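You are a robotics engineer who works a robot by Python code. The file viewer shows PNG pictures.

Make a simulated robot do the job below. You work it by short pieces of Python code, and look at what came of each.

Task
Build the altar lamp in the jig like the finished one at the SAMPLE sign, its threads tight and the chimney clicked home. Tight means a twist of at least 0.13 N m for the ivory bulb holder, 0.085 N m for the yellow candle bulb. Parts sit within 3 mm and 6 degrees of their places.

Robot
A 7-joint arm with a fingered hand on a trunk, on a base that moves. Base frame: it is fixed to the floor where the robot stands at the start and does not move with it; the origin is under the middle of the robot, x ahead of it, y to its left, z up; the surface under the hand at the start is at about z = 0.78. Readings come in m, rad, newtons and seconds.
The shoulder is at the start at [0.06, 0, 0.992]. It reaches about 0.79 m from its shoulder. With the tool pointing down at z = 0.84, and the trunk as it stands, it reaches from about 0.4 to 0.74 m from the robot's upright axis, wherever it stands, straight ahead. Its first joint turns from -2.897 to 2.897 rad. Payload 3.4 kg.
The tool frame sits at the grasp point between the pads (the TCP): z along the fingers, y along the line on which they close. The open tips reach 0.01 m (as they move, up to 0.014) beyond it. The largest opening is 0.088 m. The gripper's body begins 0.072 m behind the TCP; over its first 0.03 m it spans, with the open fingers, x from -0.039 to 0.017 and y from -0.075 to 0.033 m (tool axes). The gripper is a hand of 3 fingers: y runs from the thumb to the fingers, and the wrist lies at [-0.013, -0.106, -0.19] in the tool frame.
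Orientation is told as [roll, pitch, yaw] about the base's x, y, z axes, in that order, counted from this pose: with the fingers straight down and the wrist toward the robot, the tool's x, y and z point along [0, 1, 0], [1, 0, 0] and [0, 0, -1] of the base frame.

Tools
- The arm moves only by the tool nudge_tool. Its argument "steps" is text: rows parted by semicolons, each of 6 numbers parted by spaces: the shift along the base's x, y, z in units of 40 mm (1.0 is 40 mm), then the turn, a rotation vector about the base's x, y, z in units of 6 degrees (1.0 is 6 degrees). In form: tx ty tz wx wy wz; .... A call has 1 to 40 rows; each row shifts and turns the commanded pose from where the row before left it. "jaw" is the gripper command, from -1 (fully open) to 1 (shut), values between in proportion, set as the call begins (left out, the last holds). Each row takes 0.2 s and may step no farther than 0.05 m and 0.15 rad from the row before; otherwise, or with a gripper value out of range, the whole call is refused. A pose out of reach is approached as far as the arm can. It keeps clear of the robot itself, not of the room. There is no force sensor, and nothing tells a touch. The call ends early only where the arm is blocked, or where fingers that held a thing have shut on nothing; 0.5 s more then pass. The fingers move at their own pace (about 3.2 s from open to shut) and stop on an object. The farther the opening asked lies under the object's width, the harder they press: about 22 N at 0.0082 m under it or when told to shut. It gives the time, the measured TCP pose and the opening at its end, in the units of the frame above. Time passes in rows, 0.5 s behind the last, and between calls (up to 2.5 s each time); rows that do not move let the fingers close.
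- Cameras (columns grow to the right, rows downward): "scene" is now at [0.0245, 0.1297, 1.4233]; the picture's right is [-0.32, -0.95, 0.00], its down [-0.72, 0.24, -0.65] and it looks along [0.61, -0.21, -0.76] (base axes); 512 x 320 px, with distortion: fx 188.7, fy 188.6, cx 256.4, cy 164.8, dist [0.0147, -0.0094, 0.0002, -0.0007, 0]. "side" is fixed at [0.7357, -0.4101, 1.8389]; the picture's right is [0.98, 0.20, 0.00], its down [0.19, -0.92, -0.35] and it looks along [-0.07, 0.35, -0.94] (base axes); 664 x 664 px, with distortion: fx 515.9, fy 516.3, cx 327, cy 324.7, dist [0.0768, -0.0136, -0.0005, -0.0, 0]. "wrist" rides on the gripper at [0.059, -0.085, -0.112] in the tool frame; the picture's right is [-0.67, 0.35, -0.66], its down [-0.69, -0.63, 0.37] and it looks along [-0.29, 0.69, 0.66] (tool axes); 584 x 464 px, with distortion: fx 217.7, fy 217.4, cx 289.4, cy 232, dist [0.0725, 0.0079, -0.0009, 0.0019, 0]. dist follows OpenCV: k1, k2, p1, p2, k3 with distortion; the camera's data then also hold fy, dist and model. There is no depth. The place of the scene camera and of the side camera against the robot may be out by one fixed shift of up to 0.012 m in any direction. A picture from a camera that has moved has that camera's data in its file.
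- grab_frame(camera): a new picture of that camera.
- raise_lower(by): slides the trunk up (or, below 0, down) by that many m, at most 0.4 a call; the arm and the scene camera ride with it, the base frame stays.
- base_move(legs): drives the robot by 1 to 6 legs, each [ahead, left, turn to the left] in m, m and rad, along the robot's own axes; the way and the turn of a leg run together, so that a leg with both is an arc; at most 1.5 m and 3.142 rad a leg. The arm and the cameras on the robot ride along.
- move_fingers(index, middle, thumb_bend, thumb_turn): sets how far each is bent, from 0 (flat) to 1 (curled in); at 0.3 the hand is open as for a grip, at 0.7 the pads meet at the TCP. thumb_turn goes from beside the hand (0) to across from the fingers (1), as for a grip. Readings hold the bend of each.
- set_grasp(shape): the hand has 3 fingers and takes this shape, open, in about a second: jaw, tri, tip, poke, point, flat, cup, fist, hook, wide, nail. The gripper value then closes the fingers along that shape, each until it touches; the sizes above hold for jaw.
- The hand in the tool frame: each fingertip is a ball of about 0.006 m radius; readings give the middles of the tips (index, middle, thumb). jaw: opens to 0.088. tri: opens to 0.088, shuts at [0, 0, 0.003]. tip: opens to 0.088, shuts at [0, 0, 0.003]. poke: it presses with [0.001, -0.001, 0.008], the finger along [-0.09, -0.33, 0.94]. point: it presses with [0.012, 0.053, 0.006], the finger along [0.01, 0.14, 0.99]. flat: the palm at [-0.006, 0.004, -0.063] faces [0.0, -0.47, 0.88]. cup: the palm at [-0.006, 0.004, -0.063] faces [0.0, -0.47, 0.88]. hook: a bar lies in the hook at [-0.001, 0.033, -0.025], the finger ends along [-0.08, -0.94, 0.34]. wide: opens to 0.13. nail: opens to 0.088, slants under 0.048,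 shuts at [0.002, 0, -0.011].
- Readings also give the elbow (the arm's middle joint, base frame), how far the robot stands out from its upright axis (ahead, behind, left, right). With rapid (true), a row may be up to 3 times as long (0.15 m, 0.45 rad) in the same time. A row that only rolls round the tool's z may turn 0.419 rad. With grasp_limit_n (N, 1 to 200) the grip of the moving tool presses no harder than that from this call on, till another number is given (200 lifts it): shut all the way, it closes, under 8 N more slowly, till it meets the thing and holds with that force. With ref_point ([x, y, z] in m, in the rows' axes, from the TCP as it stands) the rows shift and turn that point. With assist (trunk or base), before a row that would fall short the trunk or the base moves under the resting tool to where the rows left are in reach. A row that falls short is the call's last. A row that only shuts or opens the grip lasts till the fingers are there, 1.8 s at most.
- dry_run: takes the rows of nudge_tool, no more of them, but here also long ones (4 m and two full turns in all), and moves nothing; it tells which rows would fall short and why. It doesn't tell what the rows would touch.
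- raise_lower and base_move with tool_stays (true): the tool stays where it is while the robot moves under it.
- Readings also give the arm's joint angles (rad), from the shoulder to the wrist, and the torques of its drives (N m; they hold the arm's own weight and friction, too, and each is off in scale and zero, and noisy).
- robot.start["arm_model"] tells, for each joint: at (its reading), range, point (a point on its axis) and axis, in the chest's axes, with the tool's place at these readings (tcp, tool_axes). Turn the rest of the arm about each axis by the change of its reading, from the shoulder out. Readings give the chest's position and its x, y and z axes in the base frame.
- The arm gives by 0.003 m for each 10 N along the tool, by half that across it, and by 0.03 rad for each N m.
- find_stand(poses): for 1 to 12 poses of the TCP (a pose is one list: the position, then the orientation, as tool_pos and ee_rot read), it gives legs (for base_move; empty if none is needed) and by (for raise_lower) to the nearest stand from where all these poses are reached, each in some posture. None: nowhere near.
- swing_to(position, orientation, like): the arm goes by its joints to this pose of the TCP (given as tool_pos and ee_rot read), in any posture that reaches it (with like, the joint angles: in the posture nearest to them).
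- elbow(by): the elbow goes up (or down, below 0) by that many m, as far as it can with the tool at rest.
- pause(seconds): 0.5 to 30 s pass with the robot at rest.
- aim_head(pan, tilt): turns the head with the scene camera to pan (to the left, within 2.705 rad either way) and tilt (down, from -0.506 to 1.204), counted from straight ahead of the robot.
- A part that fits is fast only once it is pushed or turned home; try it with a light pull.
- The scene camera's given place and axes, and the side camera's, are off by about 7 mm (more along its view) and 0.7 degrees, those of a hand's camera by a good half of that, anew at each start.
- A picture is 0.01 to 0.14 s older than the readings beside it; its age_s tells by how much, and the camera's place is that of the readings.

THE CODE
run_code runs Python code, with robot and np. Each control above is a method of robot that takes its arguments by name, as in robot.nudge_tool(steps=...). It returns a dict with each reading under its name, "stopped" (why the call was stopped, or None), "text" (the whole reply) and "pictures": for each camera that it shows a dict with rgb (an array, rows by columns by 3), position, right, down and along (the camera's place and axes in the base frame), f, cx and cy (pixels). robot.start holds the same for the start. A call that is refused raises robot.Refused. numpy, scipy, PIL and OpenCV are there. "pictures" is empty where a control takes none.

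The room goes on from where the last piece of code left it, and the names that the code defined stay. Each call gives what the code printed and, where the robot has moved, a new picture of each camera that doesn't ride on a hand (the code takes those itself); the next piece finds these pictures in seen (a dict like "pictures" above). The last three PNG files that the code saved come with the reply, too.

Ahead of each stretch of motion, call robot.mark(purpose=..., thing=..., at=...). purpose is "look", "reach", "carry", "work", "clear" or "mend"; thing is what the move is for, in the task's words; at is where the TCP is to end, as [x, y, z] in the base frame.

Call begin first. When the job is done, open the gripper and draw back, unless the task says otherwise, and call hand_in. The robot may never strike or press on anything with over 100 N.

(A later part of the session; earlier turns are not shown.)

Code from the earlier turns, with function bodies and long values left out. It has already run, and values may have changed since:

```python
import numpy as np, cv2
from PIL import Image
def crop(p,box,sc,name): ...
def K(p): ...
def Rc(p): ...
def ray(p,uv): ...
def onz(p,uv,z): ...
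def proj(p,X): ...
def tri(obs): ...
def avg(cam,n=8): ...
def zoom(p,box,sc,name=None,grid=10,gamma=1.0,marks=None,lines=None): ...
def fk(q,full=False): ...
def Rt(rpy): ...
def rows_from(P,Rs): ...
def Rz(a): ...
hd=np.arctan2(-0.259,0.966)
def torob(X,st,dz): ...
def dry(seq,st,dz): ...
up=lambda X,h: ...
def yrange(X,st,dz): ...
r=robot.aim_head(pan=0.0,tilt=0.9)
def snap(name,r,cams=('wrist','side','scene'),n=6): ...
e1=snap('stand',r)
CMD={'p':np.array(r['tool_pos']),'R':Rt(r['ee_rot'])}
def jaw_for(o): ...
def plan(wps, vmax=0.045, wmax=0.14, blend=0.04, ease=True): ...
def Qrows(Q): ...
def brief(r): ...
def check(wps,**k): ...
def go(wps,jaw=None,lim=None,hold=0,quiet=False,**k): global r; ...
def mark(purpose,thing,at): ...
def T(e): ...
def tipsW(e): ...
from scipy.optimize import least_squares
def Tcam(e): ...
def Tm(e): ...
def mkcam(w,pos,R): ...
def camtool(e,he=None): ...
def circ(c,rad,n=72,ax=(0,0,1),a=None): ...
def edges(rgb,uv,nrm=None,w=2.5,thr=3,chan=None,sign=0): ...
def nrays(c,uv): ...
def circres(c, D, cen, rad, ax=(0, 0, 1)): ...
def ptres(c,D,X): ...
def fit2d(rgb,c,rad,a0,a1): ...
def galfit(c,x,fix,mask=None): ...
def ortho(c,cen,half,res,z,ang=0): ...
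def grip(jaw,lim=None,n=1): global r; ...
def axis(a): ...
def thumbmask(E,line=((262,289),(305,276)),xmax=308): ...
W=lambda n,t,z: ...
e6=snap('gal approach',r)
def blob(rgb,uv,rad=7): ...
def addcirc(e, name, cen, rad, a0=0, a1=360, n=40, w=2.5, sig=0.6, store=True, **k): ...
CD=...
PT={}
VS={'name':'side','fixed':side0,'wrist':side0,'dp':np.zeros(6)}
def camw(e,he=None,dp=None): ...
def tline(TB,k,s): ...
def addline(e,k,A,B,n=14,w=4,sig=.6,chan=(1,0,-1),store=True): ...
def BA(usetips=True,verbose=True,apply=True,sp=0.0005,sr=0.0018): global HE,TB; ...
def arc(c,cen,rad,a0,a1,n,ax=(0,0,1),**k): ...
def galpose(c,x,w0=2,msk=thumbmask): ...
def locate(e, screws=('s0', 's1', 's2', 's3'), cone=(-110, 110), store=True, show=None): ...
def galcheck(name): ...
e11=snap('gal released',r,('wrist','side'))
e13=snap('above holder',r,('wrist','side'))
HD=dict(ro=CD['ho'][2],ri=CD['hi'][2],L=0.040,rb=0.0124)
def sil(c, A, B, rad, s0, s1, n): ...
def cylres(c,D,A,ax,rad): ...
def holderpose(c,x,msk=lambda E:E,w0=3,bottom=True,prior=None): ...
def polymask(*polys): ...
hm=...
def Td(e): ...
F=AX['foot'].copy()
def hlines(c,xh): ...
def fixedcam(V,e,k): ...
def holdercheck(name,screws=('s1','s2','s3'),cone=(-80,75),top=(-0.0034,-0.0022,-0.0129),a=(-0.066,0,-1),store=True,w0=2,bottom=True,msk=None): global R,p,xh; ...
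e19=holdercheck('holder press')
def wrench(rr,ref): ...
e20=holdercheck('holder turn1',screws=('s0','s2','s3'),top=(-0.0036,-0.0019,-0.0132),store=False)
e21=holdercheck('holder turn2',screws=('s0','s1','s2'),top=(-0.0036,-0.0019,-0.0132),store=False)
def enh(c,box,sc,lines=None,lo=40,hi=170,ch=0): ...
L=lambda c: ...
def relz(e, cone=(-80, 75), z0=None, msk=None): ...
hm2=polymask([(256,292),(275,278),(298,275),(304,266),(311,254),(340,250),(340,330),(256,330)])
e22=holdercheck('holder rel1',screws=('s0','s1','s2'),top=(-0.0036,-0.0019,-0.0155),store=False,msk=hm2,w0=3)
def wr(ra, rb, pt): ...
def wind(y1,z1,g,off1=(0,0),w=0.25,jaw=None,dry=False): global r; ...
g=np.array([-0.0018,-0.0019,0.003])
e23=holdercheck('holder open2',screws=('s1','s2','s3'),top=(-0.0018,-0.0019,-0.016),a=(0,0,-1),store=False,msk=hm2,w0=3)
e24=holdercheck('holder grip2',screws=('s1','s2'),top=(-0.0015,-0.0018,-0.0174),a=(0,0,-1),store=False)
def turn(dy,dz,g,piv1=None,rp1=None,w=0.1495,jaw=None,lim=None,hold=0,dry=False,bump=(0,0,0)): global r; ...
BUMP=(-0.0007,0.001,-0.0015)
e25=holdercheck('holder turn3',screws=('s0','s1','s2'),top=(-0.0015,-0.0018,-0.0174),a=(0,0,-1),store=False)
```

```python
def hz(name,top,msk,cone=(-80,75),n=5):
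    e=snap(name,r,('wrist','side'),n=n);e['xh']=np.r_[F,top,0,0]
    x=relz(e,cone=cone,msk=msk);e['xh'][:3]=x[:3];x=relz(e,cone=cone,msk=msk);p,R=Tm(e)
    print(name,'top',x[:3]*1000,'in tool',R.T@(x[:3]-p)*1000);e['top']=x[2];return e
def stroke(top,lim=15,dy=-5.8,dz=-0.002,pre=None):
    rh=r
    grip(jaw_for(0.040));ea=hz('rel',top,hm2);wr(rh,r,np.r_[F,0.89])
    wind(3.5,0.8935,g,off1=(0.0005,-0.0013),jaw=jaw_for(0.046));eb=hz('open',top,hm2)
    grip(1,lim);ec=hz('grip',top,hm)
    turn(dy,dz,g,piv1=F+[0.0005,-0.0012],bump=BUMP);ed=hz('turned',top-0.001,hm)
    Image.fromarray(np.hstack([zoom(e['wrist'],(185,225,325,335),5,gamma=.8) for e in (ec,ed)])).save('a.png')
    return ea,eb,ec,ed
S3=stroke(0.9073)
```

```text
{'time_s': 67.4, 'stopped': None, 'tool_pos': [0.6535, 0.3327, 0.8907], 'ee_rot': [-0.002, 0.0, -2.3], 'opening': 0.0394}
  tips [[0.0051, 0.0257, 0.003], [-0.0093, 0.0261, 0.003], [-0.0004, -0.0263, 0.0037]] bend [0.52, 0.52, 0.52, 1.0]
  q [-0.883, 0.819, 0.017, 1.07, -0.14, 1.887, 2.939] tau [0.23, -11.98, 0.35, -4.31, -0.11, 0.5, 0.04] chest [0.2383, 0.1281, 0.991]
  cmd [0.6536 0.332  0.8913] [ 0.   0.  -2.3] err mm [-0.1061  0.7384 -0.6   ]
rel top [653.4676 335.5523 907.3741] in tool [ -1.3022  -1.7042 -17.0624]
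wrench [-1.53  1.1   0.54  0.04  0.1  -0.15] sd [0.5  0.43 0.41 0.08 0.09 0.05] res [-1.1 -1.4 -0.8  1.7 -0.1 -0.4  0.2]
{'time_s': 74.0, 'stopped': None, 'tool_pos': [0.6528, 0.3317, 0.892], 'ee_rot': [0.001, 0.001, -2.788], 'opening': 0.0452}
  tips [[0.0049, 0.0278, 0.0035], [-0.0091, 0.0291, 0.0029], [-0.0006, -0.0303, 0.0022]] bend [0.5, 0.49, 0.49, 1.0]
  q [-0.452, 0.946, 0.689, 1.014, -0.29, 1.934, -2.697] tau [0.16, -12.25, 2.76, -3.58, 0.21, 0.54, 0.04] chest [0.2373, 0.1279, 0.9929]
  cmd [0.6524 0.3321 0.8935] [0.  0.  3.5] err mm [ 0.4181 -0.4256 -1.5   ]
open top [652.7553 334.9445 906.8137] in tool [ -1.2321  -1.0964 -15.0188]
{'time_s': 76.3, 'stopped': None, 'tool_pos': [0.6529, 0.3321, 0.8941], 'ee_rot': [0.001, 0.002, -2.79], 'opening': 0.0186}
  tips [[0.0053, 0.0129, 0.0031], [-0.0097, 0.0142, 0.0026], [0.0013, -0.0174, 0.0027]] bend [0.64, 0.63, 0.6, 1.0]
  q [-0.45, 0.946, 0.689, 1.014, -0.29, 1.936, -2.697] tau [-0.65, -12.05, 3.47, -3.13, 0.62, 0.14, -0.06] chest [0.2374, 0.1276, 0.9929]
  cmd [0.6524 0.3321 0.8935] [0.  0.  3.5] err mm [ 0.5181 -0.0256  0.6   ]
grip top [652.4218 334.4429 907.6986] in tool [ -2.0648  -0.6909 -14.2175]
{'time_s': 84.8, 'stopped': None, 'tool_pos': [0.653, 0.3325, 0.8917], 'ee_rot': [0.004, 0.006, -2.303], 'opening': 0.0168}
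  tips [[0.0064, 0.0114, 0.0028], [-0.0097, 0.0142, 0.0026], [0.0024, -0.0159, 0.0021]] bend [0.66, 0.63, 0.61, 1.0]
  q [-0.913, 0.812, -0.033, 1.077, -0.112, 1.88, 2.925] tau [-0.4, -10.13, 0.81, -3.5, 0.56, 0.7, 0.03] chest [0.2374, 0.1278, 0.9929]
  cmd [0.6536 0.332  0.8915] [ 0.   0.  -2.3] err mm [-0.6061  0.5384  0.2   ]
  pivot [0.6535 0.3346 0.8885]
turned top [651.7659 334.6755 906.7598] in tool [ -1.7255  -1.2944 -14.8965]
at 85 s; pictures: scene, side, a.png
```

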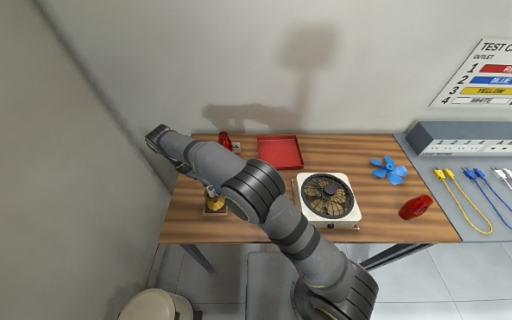

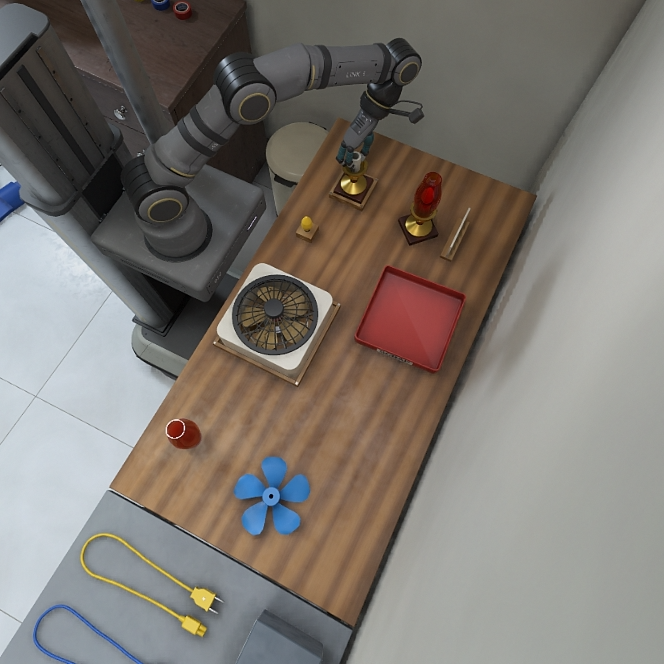

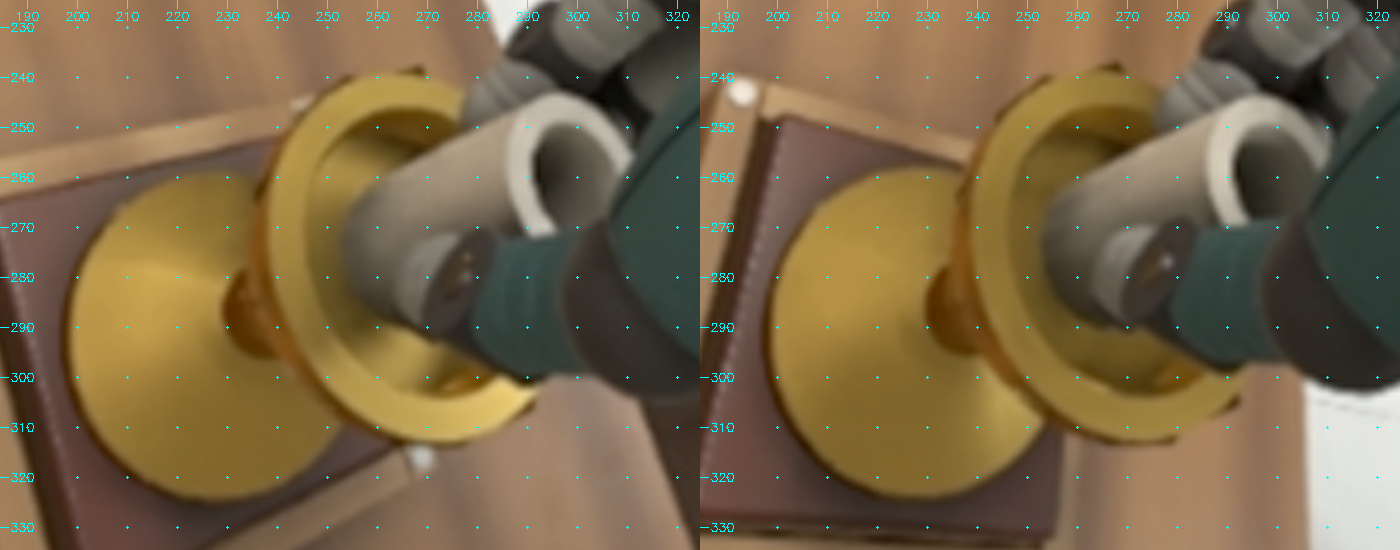

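```python
import io,contextlib
def quiet(f,*a,**k):
    with contextlib.redirect_stdout(io.StringIO()): return f(*a,**k)
def hz2(e,msk):
    yaw=e['r']['ee_rot'][2]
    sc=('s0','s1','s2') if abs(yaw+2.3)<.2 else (('s1','s2') if abs(yaw+2.79)<.2 else ('s0','s1','s2','s3'))
    quiet(locate,e,sc,(-80,75),store=False)
    x=relz(e,msk=msk);p,R=Td(e)
    # side view
    cs=fixedcam(VS,e,'side');y=np.r_[F,x[2]]
    for w in (1.5,1.2):
        Dc=nrays(cs,arc(cs,np.r_[y[:2],CD['cone'][1]],CD['cone'][2],-100,100,24,w=w,chan=(1,1,-1),sign=-1,thr=10))
        Ei=arc(cs,y,HD['ri'],0,345,24,w=w,chan=(1,1,1),sign=1,thr=30);Di=nrays(cs,Ei) if len(Ei) else np.zeros((0,3))
        y=least_squares(lambda y:np.r_[circres(cs,Dc,np.r_[y[:2],CD['cone'][1]],CD['cone'][2]),circres(cs,Di,y,HD['ri'])],y,x_scale=1e-3,loss='cauchy',f_scale=.2).x
    print('%-14s'%e['name'],np.round(x[:3]*1000,2),'tool',np.round(R.T@(x[:3]-p)*1000,2),'side',np.round(y*1000,2),len(Ei))
    return x
for e,m in [(e19,hm),(e20,hm),(e21,hm),(e22,hm2),(e23,hm2),(e24,hm),(e25,hm)]+list(zip(S3,(hm2,hm2,hm,hm))): hz2(e,m)
wr(S3[3]['r'],S3[0]['r'],np.r_[F,0.89]);wr(S3[2]['r'],S3[1]['r'],np.r_[F,0.89])
Image.fromarray(np.hstack([zoom(e['side'],(335,142,375,200),10,gamma=.8) for e in (e19,e23,S3[1])])).save('a.png')
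```

```text
holder press   [652.95 335.7  909.36] tool [ -3.64  -2.   -13.26] side [653.16 335.89 908.83] 24
holder turn1   [653.1  335.72 908.99] tool [ -3.57  -1.94 -13.61] side [653.14 336.06 908.42] 20
holder turn2   [652.9  335.63 908.38] tool [ -3.26  -1.75 -14.11] side [652.63 335.66 907.64] 16
holder rel1    [652.93 335.68 908.55] tool [ -1.97  -1.25 -17.76] side [652.66 335.62 907.7 ] 19
holder open2   [652.88 335.52 908.11] tool [ -1.65  -1.67 -17.27] side [652.64 335.71 907.6 ] 24
holder grip2   [652.85 335.53 908.1 ] tool [ -1.88  -1.6  -17.24] side [652.59 335.71 907.55] 24
holder turn3   [652.86 335.72 907.33] tool [ -2.08  -1.73 -17.75] side [652.45 335.73 906.48] 22
rel            [652.93 335.62 907.25] tool [ -1.31  -1.7  -17.02] side [652.5  335.65 906.29] 23
open           [652.87 335.52 906.82] tool [ -1.24  -1.09 -15.02] side [652.42 335.7  906.23] 24
grip           [652.86 335.63 907.46] tool [ -1.99  -0.81 -14.36] side [652.48 335.69 906.36] 24
turned         [652.71 335.89 906.64] tool [ -1.7   -1.36 -14.98] side [652.12 335.86 905.6 ] 22
wrench [-2.75  0.44 -2.93  0.03  0.09 -0.17] sd [0.49 0.42 0.41 0.08 0.09 0.05] res [ 0.1 -1.5  1.2  1.8 -0.4 -0.4  0.3]
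wrench [-0.65  2.23 -1.08  0.03 -0.02  0.  ] sd [0.52 0.4  0.43 0.07 0.09 0.05] res [-0.7  0.9 -0.4 -1.2 -0.   0.3  0. ]
at 85 s; pictures: a.png
```

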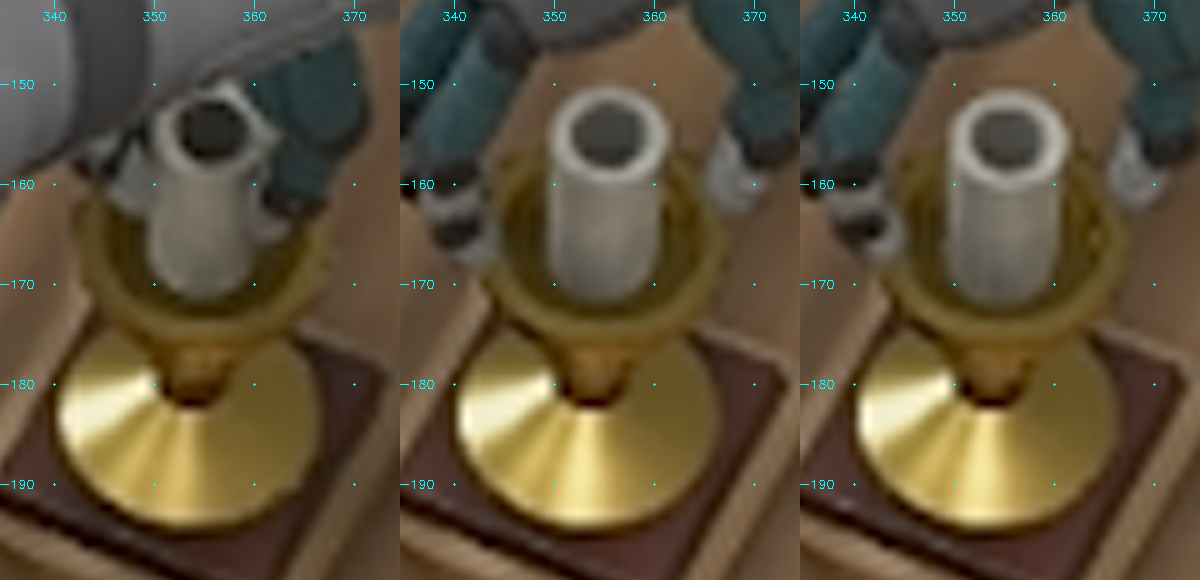

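```python
def hz(name,top,msk,n=5):
    e=snap(name,r,('wrist','side'),n=n);e['xh']=np.r_[F,top,0,0]
    x=hz2(e,msk);e['top']=x[2];return e
g=np.array([-0.0015,-0.0012,0.003])
S4=stroke(0.9058)
```

```text
{'time_s': 86.3, 'stopped': None, 'tool_pos': [0.6538, 0.3324, 0.8917], 'ee_rot': [0.002, 0.004, -2.301], 'opening': 0.0402}
  tips [[0.0045, 0.0261, 0.0029], [-0.0089, 0.0251, 0.0032], [0.0002, -0.027, 0.0012]] bend [0.52, 0.52, 0.51, 1.0]
  q [-0.913, 0.812, -0.033, 1.079, -0.113, 1.878, 2.923] tau [-0.02, -11.65, 0.43, -4.11, -0.14, 0.48, 0.03] chest [0.2372, 0.128, 0.9929]
  cmd [0.6536 0.332  0.8915] [ 0.   0.  -2.3] err mm [0.1939 0.4384 0.2   ]
rel            [652.89 335.59 905.66] tool [ -1.17  -1.56 -14.75] side [652.55 335.62 904.94] 24
wrench [-2.43  0.41 -2.27  0.08  0.13 -0.23] sd [0.49 0.42 0.41 0.08 0.09 0.05] res [-0.4 -1.4  1.2  1.8 -0.6 -0.4  0.5]
{'time_s': 92.2, 'stopped': None, 'tool_pos': [0.6536, 0.3332, 0.8931], 'ee_rot': [-0.002, 0.003, -2.788], 'opening': 0.0447}
  tips [[0.0043, 0.0282, 0.0035], [-0.0092, 0.0286, 0.0028], [-0.0005, -0.0301, 0.0015]] bend [0.5, 0.49, 0.5, 1.0]
  q [-0.44, 0.96, 0.724, 1.005, -0.312, 1.943, -2.684] tau [-0.25, -11.92, 3.01, -3.74, 0.16, 0.59, 0.06] chest [0.2373, 0.1279, 0.9928]
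  cmd [0.6529 0.3327 0.8935] [0.  0.  3.5] err mm [ 0.6678  0.5479 -0.4   ]
open           [652.87 335.62 905.69] tool [ -0.31  -0.08 -13.47] side [652.45 335.65 904.76] 24
{'time_s': 94.3, 'stopped': None, 'tool_pos': [0.6536, 0.3328, 0.8935], 'ee_rot': [-0.002, 0.003, -2.788], 'opening': 0.0185}
  tips [[0.0048, 0.014, 0.0031], [-0.0095, 0.0138, 0.0027], [0.0, -0.0162, 0.0026]] bend [0.62, 0.63, 0.61, 1.0]
  q [-0.44, 0.96, 0.724, 1.005, -0.312, 1.943, -2.684] tau [-0.28, -11.85, 3.16, -3.9, 0.29, 0.27, 0.02] chest [0.2373, 0.1278, 0.9928]
  cmd [0.6529 0.3327 0.8935] [0.  0.  3.5] err mm [0.6678 0.1479 0.    ]
grip           [652.88 335.57 905.6 ] tool [ -0.74  -0.24 -13.05] side [652.46 335.67 904.75] 24
{'time_s': 102.8, 'stopped': None, 'tool_pos': [0.6534, 0.3321, 0.8901], 'ee_rot': [0.007, -0.001, -2.304], 'opening': 0.0169}
  tips [[0.0048, 0.014, 0.0031], [-0.01, 0.0131, 0.0027], [0.0, -0.0162, 0.0026]] bend [0.63, 0.64, 0.61, 1.0]
  q [-0.897, 0.824, -0.002, 1.059, -0.133, 1.892, 2.941] tau [0.55, -10.78, 0.28, -3.82, 0.02, 0.79, 0.09] chest [0.2373, 0.1281, 0.9928]
  cmd [0.6538 0.3327 0.8915] [ 0.   0.  -2.3] err mm [-0.4488 -0.5834 -1.4   ]
  pivot [0.6535 0.3346 0.8885]
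turned         [652.95 335.72 904.22] tool [ -0.77  -0.79 -13.55] side [652.79 335.71 903.64] 19
at 103 s; pictures: scene, side, a.png
```

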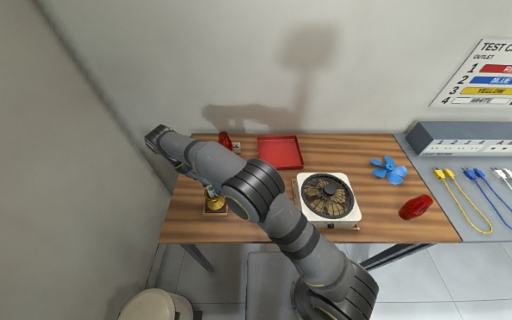

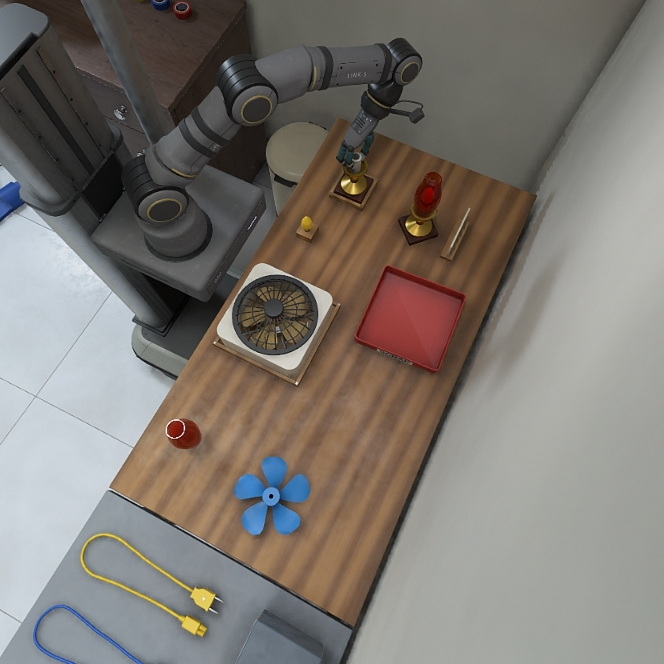

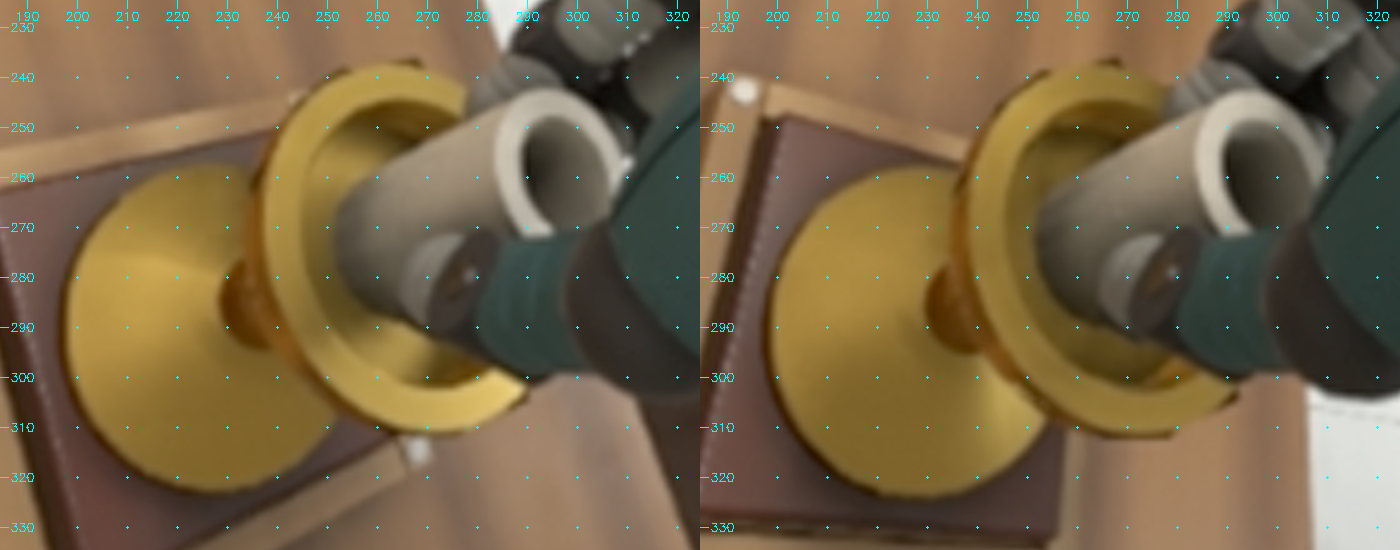

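```python
rh=r
grip(jaw_for(0.040));ea=hz('rel',0.9042,hm2)
wind(3.5,0.893,g,off1=(0.0003,-0.0016),jaw=jaw_for(0.046));eb=hz('open',0.9042,hm2)
grip(1,15);ec=hz('grip',0.9042,hm)
turn(-2.0,-0.0008,g,piv1=F+[0.0,-0.0006]);ed=hz('turned',0.9038,hm)
Image.fromarray(np.hstack([zoom(e['wrist'],(185,225,325,335),5,gamma=.8) for e in (ec,ed)])).save('a.png')
```

```text
{'time_s': 104.3, 'stopped': None, 'tool_pos': [0.6532, 0.332, 0.8898], 'ee_rot': [0.007, 0.001, -2.304], 'opening': 0.0388}
  tips [[0.0051, 0.0259, 0.0042], [-0.0092, 0.0258, 0.0026], [-0.0006, -0.0264, 0.0032]] bend [0.52, 0.52, 0.52, 1.0]
  q [-0.897, 0.822, -0.002, 1.063, -0.131, 1.888, 2.941] tau [0.03, -12.09, 0.32, -4.16, -0.1, 0.49, 0.06] chest [0.2372, 0.128, 0.9928]
  cmd [0.6538 0.3327 0.8915] [ 0.   0.  -2.3] err mm [-0.6488 -0.6834 -1.7   ]
rel            [652.95 335.71 904.24] tool [ -0.73  -1.02 -13.94] side [652.86 335.73 903.61] 24
{'time_s': 110.2, 'stopped': None, 'tool_pos': [0.6533, 0.332, 0.8934], 'ee_rot': [-0.001, 0.002, -2.785], 'opening': 0.0453}
  tips [[0.0057, 0.0292, 0.0044], [-0.0091, 0.0293, 0.0031], [-0.0002, -0.0294, 0.0029]] bend [0.49, 0.49, 0.5, 1.0]
  q [-0.449, 0.948, 0.698, 1.011, -0.295, 1.939, -2.698] tau [0.46, -12.27, 2.81, -3.34, 0.14, 0.39, 0.0] chest [0.2373, 0.1279, 0.9927]
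  cmd [0.6527 0.3324 0.893 ] [0.  0.  3.5] err mm [ 0.5678 -0.3521  0.4   ]
open           [652.97 335.67 904.41] tool [ -1.43  -0.87 -11.3 ] side [652.89 335.83 903.48] 24
{'time_s': 112.2, 'stopped': None, 'tool_pos': [0.6537, 0.3315, 0.8932], 'ee_rot': [-0.001, 0.002, -2.786], 'opening': 0.0162}
  tips [[0.0045, 0.012, 0.0028], [-0.0093, 0.0136, 0.0032], [-0.0001, -0.0167, 0.0023]] bend [0.64, 0.63, 0.61, 1.0]
  q [-0.447, 0.948, 0.698, 1.011, -0.295, 1.939, -2.698] tau [-0.38, -12.04, 3.32, -3.34, 0.46, 0.52, 0.04] chest [0.2375, 0.1278, 0.9927]
  cmd [0.6527 0.3324 0.893 ] [0.  0.  3.5] err mm [ 0.9678 -0.8521  0.2   ]
grip           [652.91 335.73 904.34] tool [ -2.23  -0.6  -11.49] side [652.86 335.85 903.49] 24
{'time_s': 115.6, 'stopped': None, 'tool_pos': [0.6506, 0.3359, 0.892], 'ee_rot': [0.004, 0.007, 1.491], 'opening': 0.0159}
  tips [[0.0045, 0.012, 0.0028], [-0.0093, 0.0136, 0.0032], [-0.0001, -0.0167, 0.0023]] bend [0.64, 0.63, 0.61, 1.0]
  q [-0.014, 0.342, 0.642, 1.899, 0.559, 0.77, -1.522] tau [0.45, -7.28, 1.35, -4.34, 0.3, -0.7, 0.0] chest [0.2376, 0.1265, 0.992]
  cmd [0.6516 0.3365 0.8922] [0.  0.  1.5] err mm [-1.0184 -0.5808 -0.2   ]
  pivot [0.653  0.3352 0.8892]
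turned         [653.11 335.94 903.8 ] tool [ -1.56  -1.   -12.02] side [653.47 335.89 907.31] 9
at 116 s; pictures: scene, side, a.png
```

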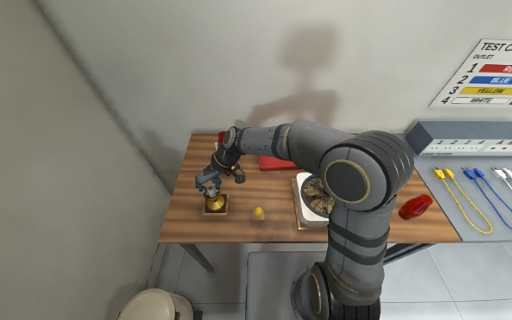

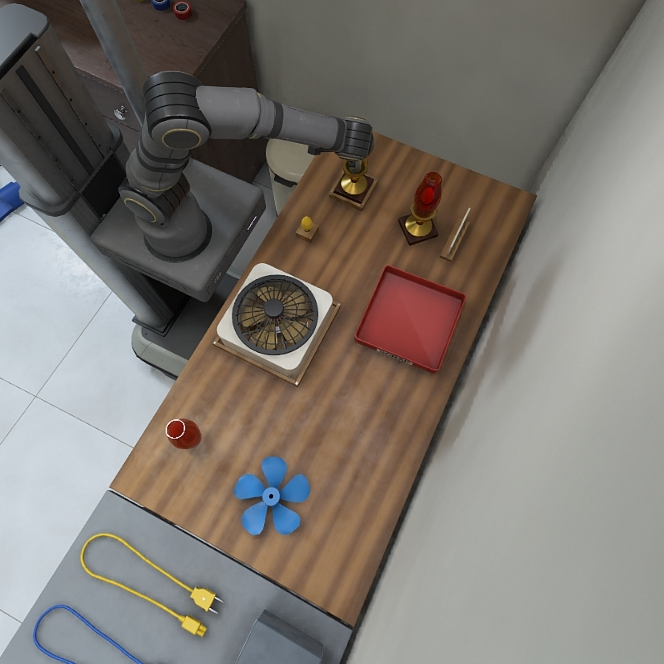

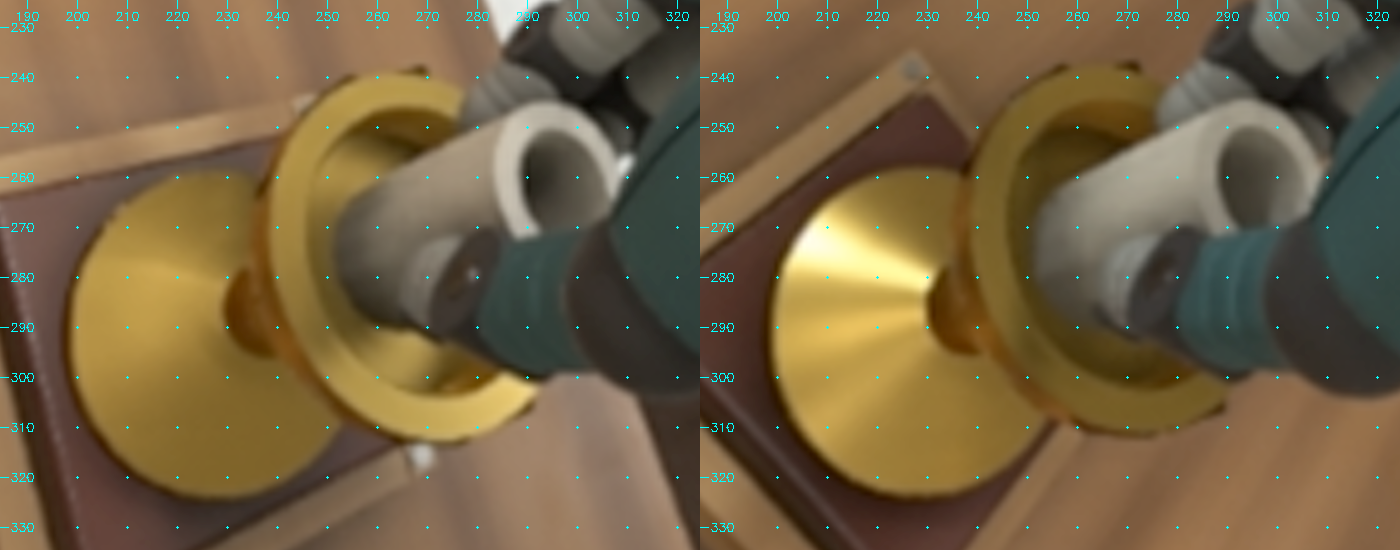

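```python
EE=[ed]
for i in range(4):
    turn(-0.45,-0.00015,g,piv1=F+[0.0,-0.0003],w=0.12);EE.append(hz('turned',0.9036,hm))
    if r['joint torques'][6]>0.13: break
Image.fromarray(np.hstack([zoom(e['wrist'],(165,215,325,345),4.4,gamma=.8) for e in EE[-2:]])).save('a.png')
```

```text
{'time_s': 117.1, 'stopped': None, 'tool_pos': [0.6516, 0.3377, 0.8913], 'ee_rot': [0.004, 0.001, 1.046], 'opening': 0.017}
  tips [[0.0045, 0.012, 0.0028], [-0.0093, 0.0136, 0.0032], [-0.0012, -0.0166, 0.0021]] bend [0.65, 0.63, 0.6, 1.0]
  q [-0.07, 0.185, 0.607, 2.073, 0.644, 0.476, -1.175] tau [0.28, -6.21, 0.56, -4.63, 0.2, -0.83, 0.0] chest [0.2375, 0.1266, 0.992]
  cmd [0.6523 0.3373 0.8921] [0.   0.   1.05] err mm [-0.7257  0.435  -0.75  ]
  pivot [0.653  0.3355 0.8891]
turned         [653.39 335.62 904.34] tool [ -1.83  -1.18 -12.38] side [654.08 336.1  903.09] 19
{'time_s': 118.6, 'stopped': None, 'tool_pos': [0.6534, 0.3385, 0.891], 'ee_rot': [0.002, 0.004, 0.598], 'opening': 0.0169}
  tips [[0.0045, 0.012, 0.0028], [-0.0093, 0.0136, 0.0032], [0.0002, -0.0169, 0.0025]] bend [0.65, 0.63, 0.6, 1.0]
  q [-0.391, 0.084, 0.391, 2.168, 0.091, 0.258, -0.166] tau [0.95, -6.07, -0.62, -3.87, -0.21, -0.47, -0.01] chest [0.2376, 0.127, 0.992]
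  cmd [0.6532 0.3374 0.8919] [0.  0.  0.6] err mm [ 0.2268  1.1067 -0.9   ]
  pivot [0.653  0.3355 0.8889]
turned         [653.22 335.74 903.5 ] tool [ -2.47  -1.08 -12.28] side [653.45 335.76 902.99] 24
{'time_s': 120.5, 'stopped': None, 'tool_pos': [0.6532, 0.3387, 0.892], 'ee_rot': [-0.001, 0.005, 0.145], 'opening': 0.0161}
  tips [[0.005, 0.01, 0.0028], [-0.0085, 0.0149, 0.0025], [-0.0019, -0.016, 0.0025]] bend [0.67, 0.63, 0.61, 1.0]
  q [-0.749, 0.096, 0.178, 2.145, -0.803, 0.447, 1.169] tau [1.53, -6.03, -1.12, -3.11, -0.39, 0.91, 0.05] chest [0.2364, 0.1275, 0.992]
  cmd [0.654  0.3371 0.8918] [0.   0.   0.15] err mm [-0.7922  1.5598  0.25  ]
  pivot [0.653  0.3355 0.8888]
turned         [653.13 335.43 903.87] tool [ -3.76  -0.56 -12.35] side [653.07 335.14 901.9 ] 24
{'time_s': 122.2, 'stopped': None, 'tool_pos': [0.6571, 0.3374, 0.893], 'ee_rot': [0.002, -0.005, -0.309], 'opening': 0.01}
  tips [[0.0047, 0.0055, 0.0019], [-0.0078, 0.0111, 0.0027], [0.0056, -0.0027, -0.0007]] bend [0.71, 0.66, 0.67, 0.99]
  q [-0.86, 0.199, 0.176, 2.014, -0.89, 0.806, 1.679] tau [0.22, -6.01, 0.78, -1.6, 0.58, 0.63, -0.1] chest [0.2372, 0.1267, 0.991]
  cmd [0.6546 0.3366 0.8916] [ 0.   0.  -0.3] err mm [2.4805 0.8439 1.4   ]
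  pivot [0.653  0.3355 0.8886]
turned         [653.11 333.07 903.35] tool [ -5.38  -1.65 -10.44] side [652.21 335.74 909.93] 7
at 122 s; pictures: scene, side, a.png
```

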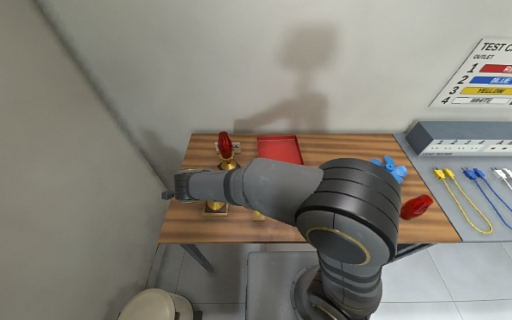

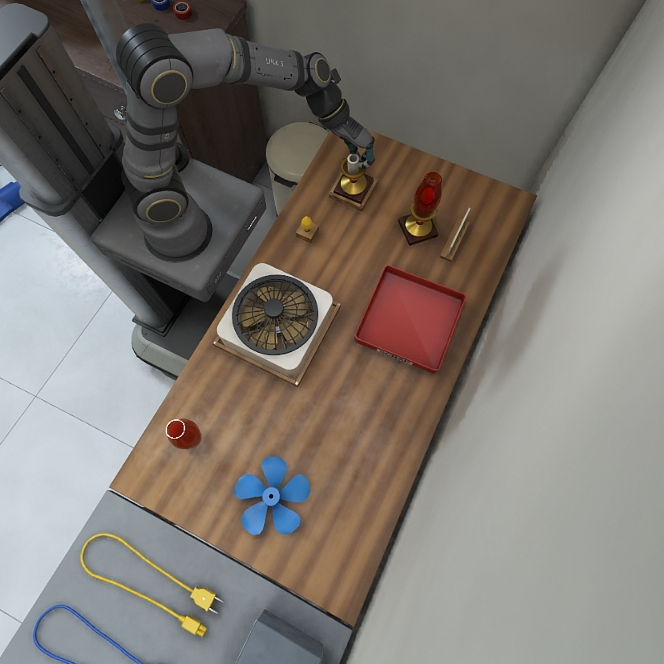

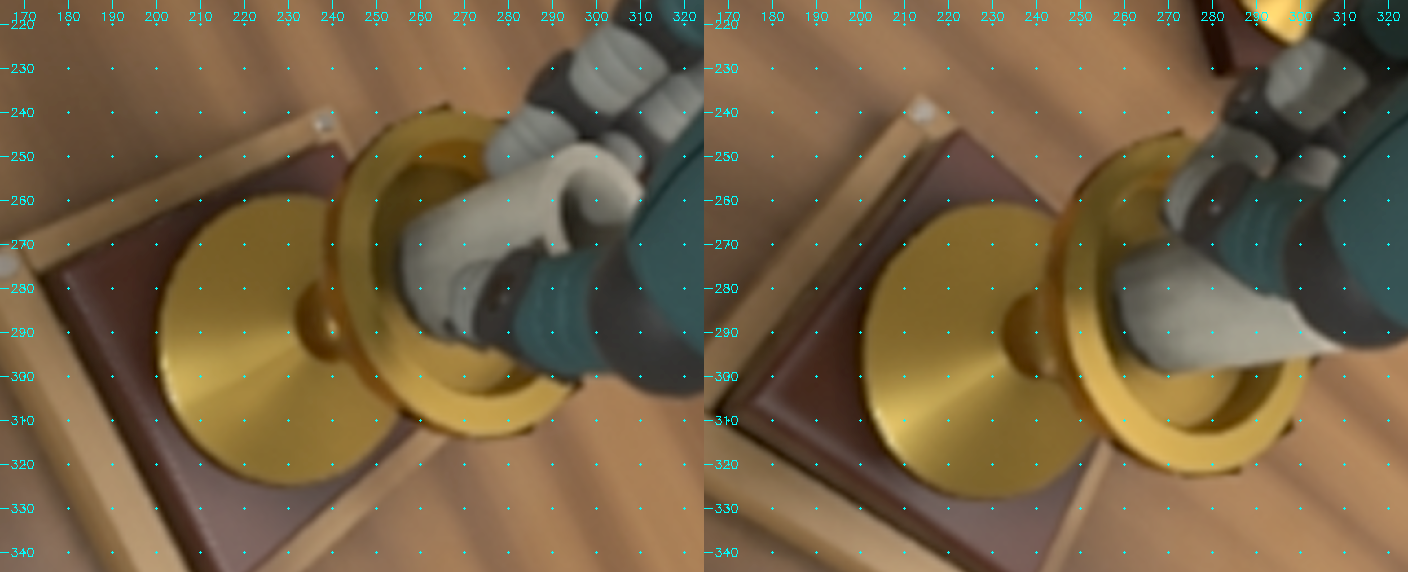

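```python
e=EE[-1];e.pop('dp',None);c=camw(e);p,R=Tm(e)
a=zoom(c,(140,205,340,375),4,gamma=.8,marks=proj(c,np.vstack([tipsW(e)]+[PT['s%d'%i] for i in range(4)])),lines=hlines(c,np.r_[F,0.9035,0,0])+[proj(c,circ(np.r_[F,0.8737],0.0284)),proj(c,circ(np.r_[F,0.8088],0.0308))])
Image.fromarray(a).save('a.png')
Image.fromarray(np.hstack([zoom(q['side'],(325,138,385,212),7,gamma=.8) for q in EE[-3:]])).save('b.png')
print('rest axis in tool',R.T@(np.r_[F,0.889]-p))
for cen,rad,uv in ((0.8088,0.0308,(232,294)),(0.8737,0.0284,(275,283))):
    addcirc(e,'x',onz(c,uv,cen),rad,-80,80,chan=(1,1,-1),sign=-1,w=3,store=False)
```

```text
rest axis in tool [-0.0028 -0.0032  0.0041]
turned x [0.6536 0.3328 0.8088] 0.0307 38 0.21
turned x [0.651  0.3281 0.8737] 0.0287 28 0.31
at 122 s; pictures: a.png, b.png
```

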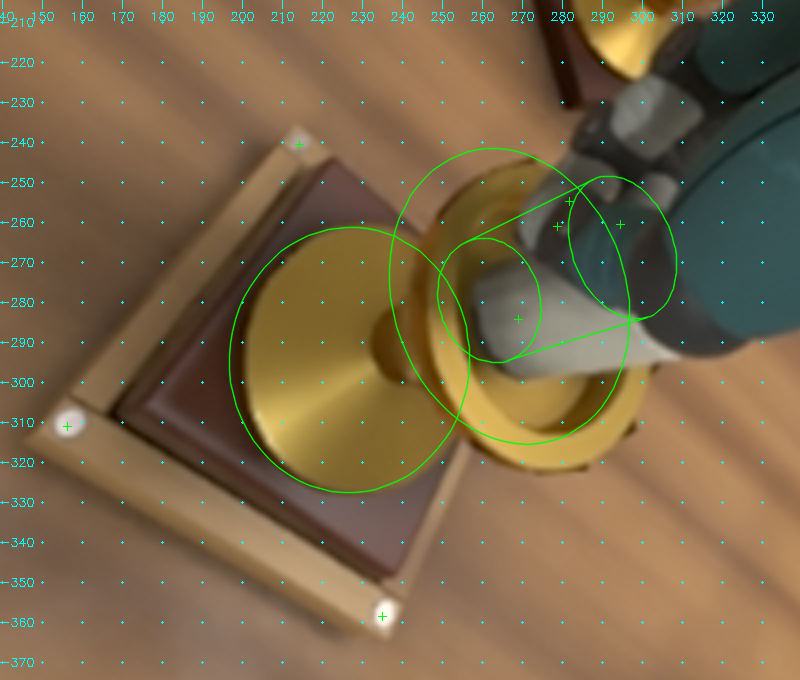

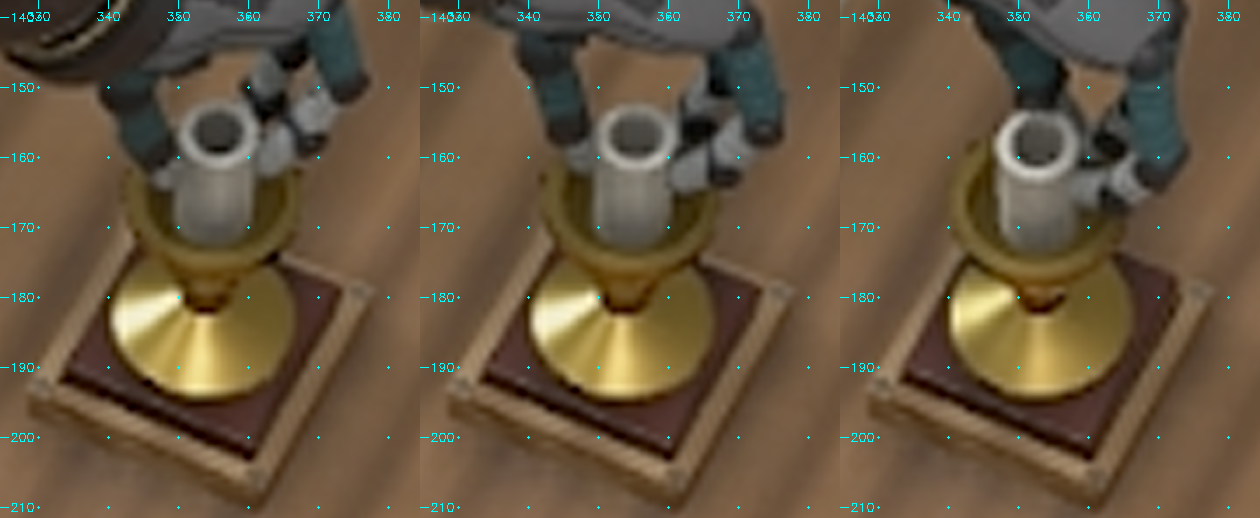

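```python
tgt=CMD['p']+Rt(CMD['e'])@np.array([0.009,0.002,0])
mark('mend','ivory bulb holder',tgt)
go([(tgt,CMD['e'])],jaw=jaw_for(0.046),vmax=0.004,hold=4)
e26=hz('freed',0.9035,hm2)
c=camw(e26)
a=zoom(c,(140,205,340,375),4,gamma=.8,marks=proj(c,np.vstack([PT['s%d'%i] for i in range(4)])),lines=hlines(c,np.r_[F,0.9035,0,0])+[proj(c,circ(np.r_[F,0.8737],0.0284)),proj(c,circ(np.r_[F,0.8088],0.0308))])
Image.fromarray(a).save('a.png')
Image.fromarray(np.hstack([zoom(q['side'],(325,138,385,212),7,gamma=.8) for q in (eb,EE[-3],e26)])).save('b.png')
```

```text
{'time_s': 123.9, 'stopped': None, 'tool_pos': [0.6596, 0.3448, 0.8908], 'ee_rot': [0.0, 0.002, -0.309], 'opening': 0.0458}
  tips [[0.0051, 0.0285, 0.0029], [-0.0088, 0.0292, 0.0028], [0.0, -0.03, 0.0016]] bend [0.49, 0.49, 0.5, 1.0]
  q [-0.866, 0.23, 0.182, 1.979, -0.887, 0.817, 1.676] tau [-0.14, -7.23, 0.83, -4.27, -0.31, 0.02, 0.05] chest [0.2369, 0.1267, 0.991]
  cmd [0.6592 0.3446 0.8916] [ 0.   0.  -0.3] err mm [ 0.4102  0.2369 -0.8   ]
code19:7: RuntimeWarning: invalid value encountered in scalar divide
  g=np.arange(-rad,rad+1);return np.array([u+(w.sum(0)*g).sum()/w.sum(),v+(w.sum(1)*g).sum()/w.sum()])
freed          [653.1  335.78 903.77] tool [-10.72  -3.18 -12.74] side [653.2  335.8  903.15] 24
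at 124 s; pictures: scene, side, a.png, b.png
```

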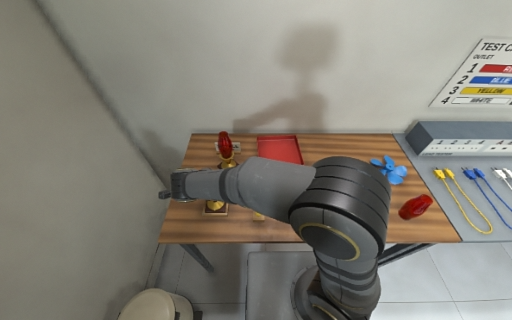

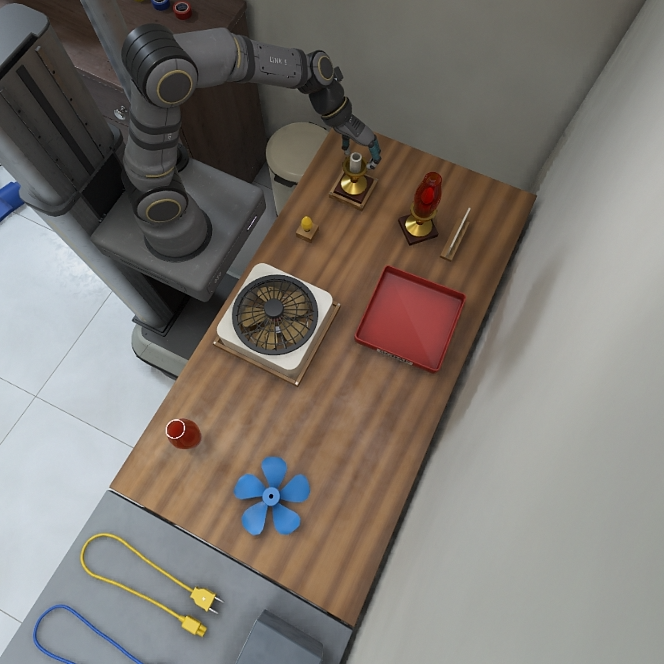

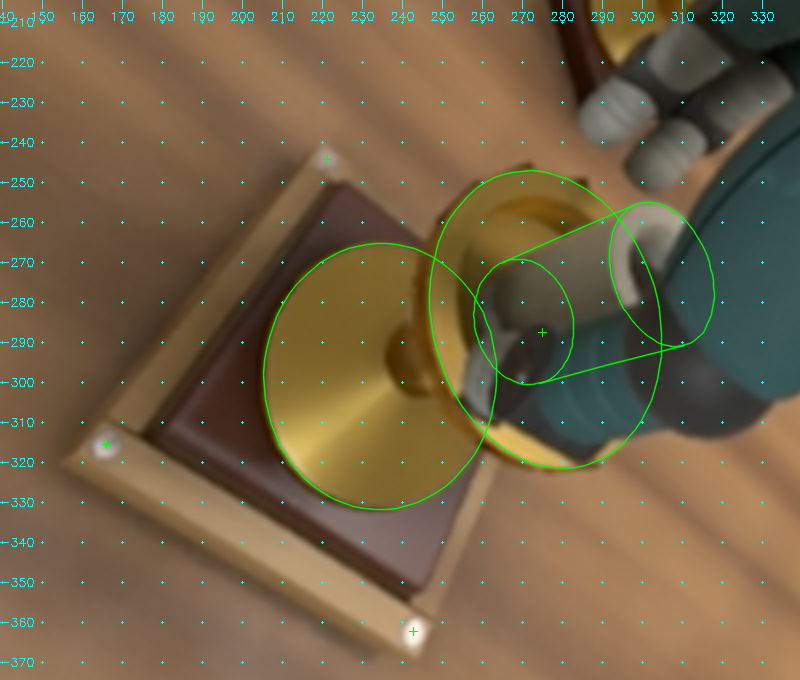

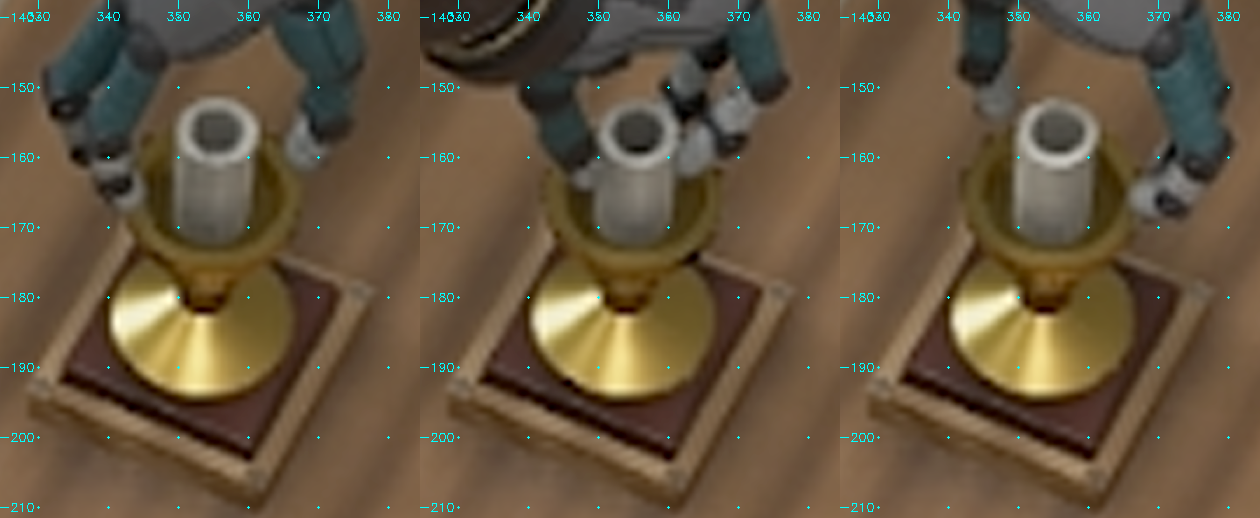

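```python
vs=[e11,ec]+EE[:4]+[e26,e6]
ims=[]
for e in vs:
    im=ortho(camw(e),F,0.052,0.0003,0.806,hd);im=(255*(im/255.)**.6).astype(np.uint8)
    k=int(0.0355/0.0003);m=im.shape[0]//2
    cv2.rectangle(im,(m-k,m-k),(m+k,m+k),(0,255,0),1);cv2.putText(im,'%.2f'%e['r']['ee_rot'][2],(5,15),0,.5,(0,255,255))
    ims.append(im)
Image.fromarray(np.vstack([np.hstack(ims[:4]),np.hstack(ims[4:])])).save('a.png')
def footang(e):
    cs=fixedcam(VS,e,'side');im=ortho(cs,F,0.052,0.0004,0.806,hd).astype(float)
    gq=im[...,0]+im[...,1];m=im.shape[0]//2;out=[]
    gy=cv2.GaussianBlur(gq,(0,0),2)
    cols=np.arange(m-60,m+61,4);d=-np.gradient(gy,axis=0);seg=d[m-105:m-80,cols];w=np.clip(seg-0.5*seg.max(0),0,None);y=(w*np.arange(len(seg))[:,None]).sum(0)/w.sum(0);out.append(np.polyfit(cols-m,y,1))
    d=np.gradient(gy,axis=1).T;seg=d[m+90:m+120,cols];w=np.clip(seg-0.5*seg.max(0),0,None);y=(w*np.arange(len(seg))[:,None]).sum(0)/w.sum(0);out.append(np.polyfit(cols-m,y,1))
    return np.ravel(out)
for e in [e1,e13,e23,S4[1],eb]+EE+[e26]: print(e['name'],round(e['r']['ee_rot'][2],2),footang(e),e['r']['joint torques'])
```

```text
stand -0.26 [ 0.0033  7.6137 -0.0052 17.4411] [-0.07, -3.88, 0.72, -4.85, 0.41, -0.19, 0.09]
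above holder -0.24 [ 0.0054  7.8387 -0.005  17.4441] [0.33, -12.67, -0.08, -4.84, -0.12, -0.24, 0.03]
holder open2 -2.79 [ 0.0016  7.6418 -0.0058 17.4467] [0.61, -12.11, 3.04, -3.22, 0.1, 0.39, 0.02]
open -2.79 [-0.0006  7.8674 -0.0052 17.4394] [-0.25, -11.92, 3.01, -3.74, 0.16, 0.59, 0.06]
open -2.79 [ 0.0021  7.6506 -0.0046 17.4374] [0.46, -12.27, 2.81, -3.34, 0.14, 0.39, 0.0]
turned 1.49 [ 0.0126  7.8643 -0.006  17.3865] [0.45, -7.28, 1.35, -4.34, 0.3, -0.7, 0.0]
turned 1.05 [ 0.0083  7.5058 -0.0042 17.4329] [0.28, -6.21, 0.56, -4.63, 0.2, -0.83, 0.0]
turned 0.6 [ 0.0087  7.5096 -0.0044 17.4485] [0.95, -6.07, -0.62, -3.87, -0.21, -0.47, -0.01]
turned 0.14 [ 0.0083  7.4979 -0.0039 17.424 ] [1.53, -6.03, -1.12, -3.11, -0.39, 0.91, 0.05]
turned -0.31 [ 0.0123  7.2204 -0.0044 17.4917] [0.22, -6.01, 0.78, -1.6, 0.58, 0.63, -0.1]
freed -0.31 [ 0.0026  7.8951 -0.004  17.4506] [-0.14, -7.23, 0.83, -4.27, -0.31, 0.02, 0.05]
at 124 s; pictures: a.png
```

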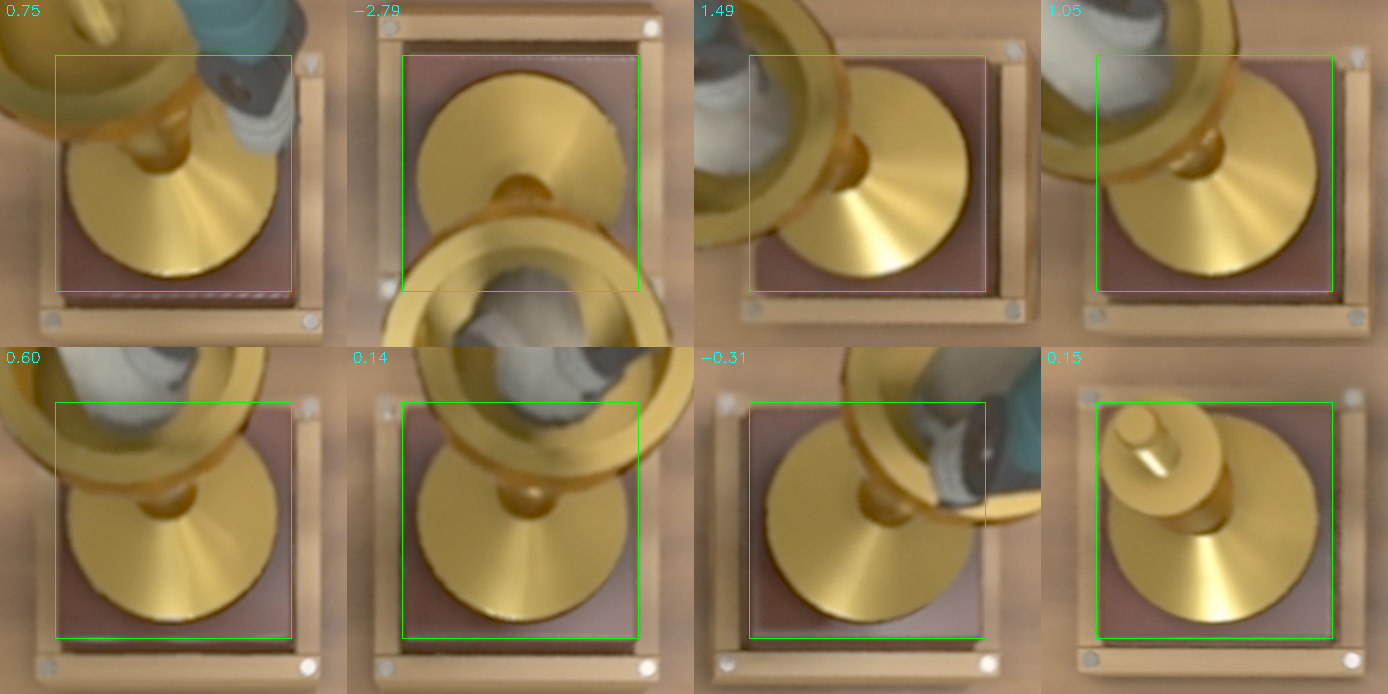

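```python
def tau(n=5):
    rs=[r]+[robot.pause(seconds=0.5) for i in range(n)]
    o=dict(rs[-1]);t=np.array([q['joint torques'] for q in rs]);o['joint torques']=t.mean(0);print('  tau mean',t.mean(0).round(3),'sd',t.std(0,ddof=1).round(3));return o
g=np.array([-0.0008,-0.0012,0.003])
mark('mend','ivory bulb holder',np.r_[F,0.891])
wind(2.0,0.891,g,off1=(0.0003,-0.0008),w=0.2)
e27=hz('open',0.9037,hm2)
```

```text
{'time_s': 127.3, 'stopped': None, 'tool_pos': [0.6529, 0.3356, 0.8899], 'ee_rot': [0.003, 0.002, 1.996], 'opening': 0.0458}
  tips [[0.0051, 0.0285, 0.0029], [-0.0088, 0.0292, 0.0028], [0.0, -0.03, 0.0016]] bend [0.49, 0.49, 0.5, 1.0]
  q [-0.086, 0.545, 0.621, 1.639, 0.38, 1.108, -1.796] tau [0.4, -9.26, 2.63, -3.61, 0.51, 0.23, 0.08] chest [0.2372, 0.1264, 0.991]
  cmd [0.6521 0.3357 0.891 ] [0. 0. 2.] err mm [ 0.797  -0.1359 -1.1   ]
open           [653.   335.79 903.82] tool [  0.45  -1.06 -13.75] side [653.18 335.79 905.02] 8
at 127 s; pictures: scene, side
```

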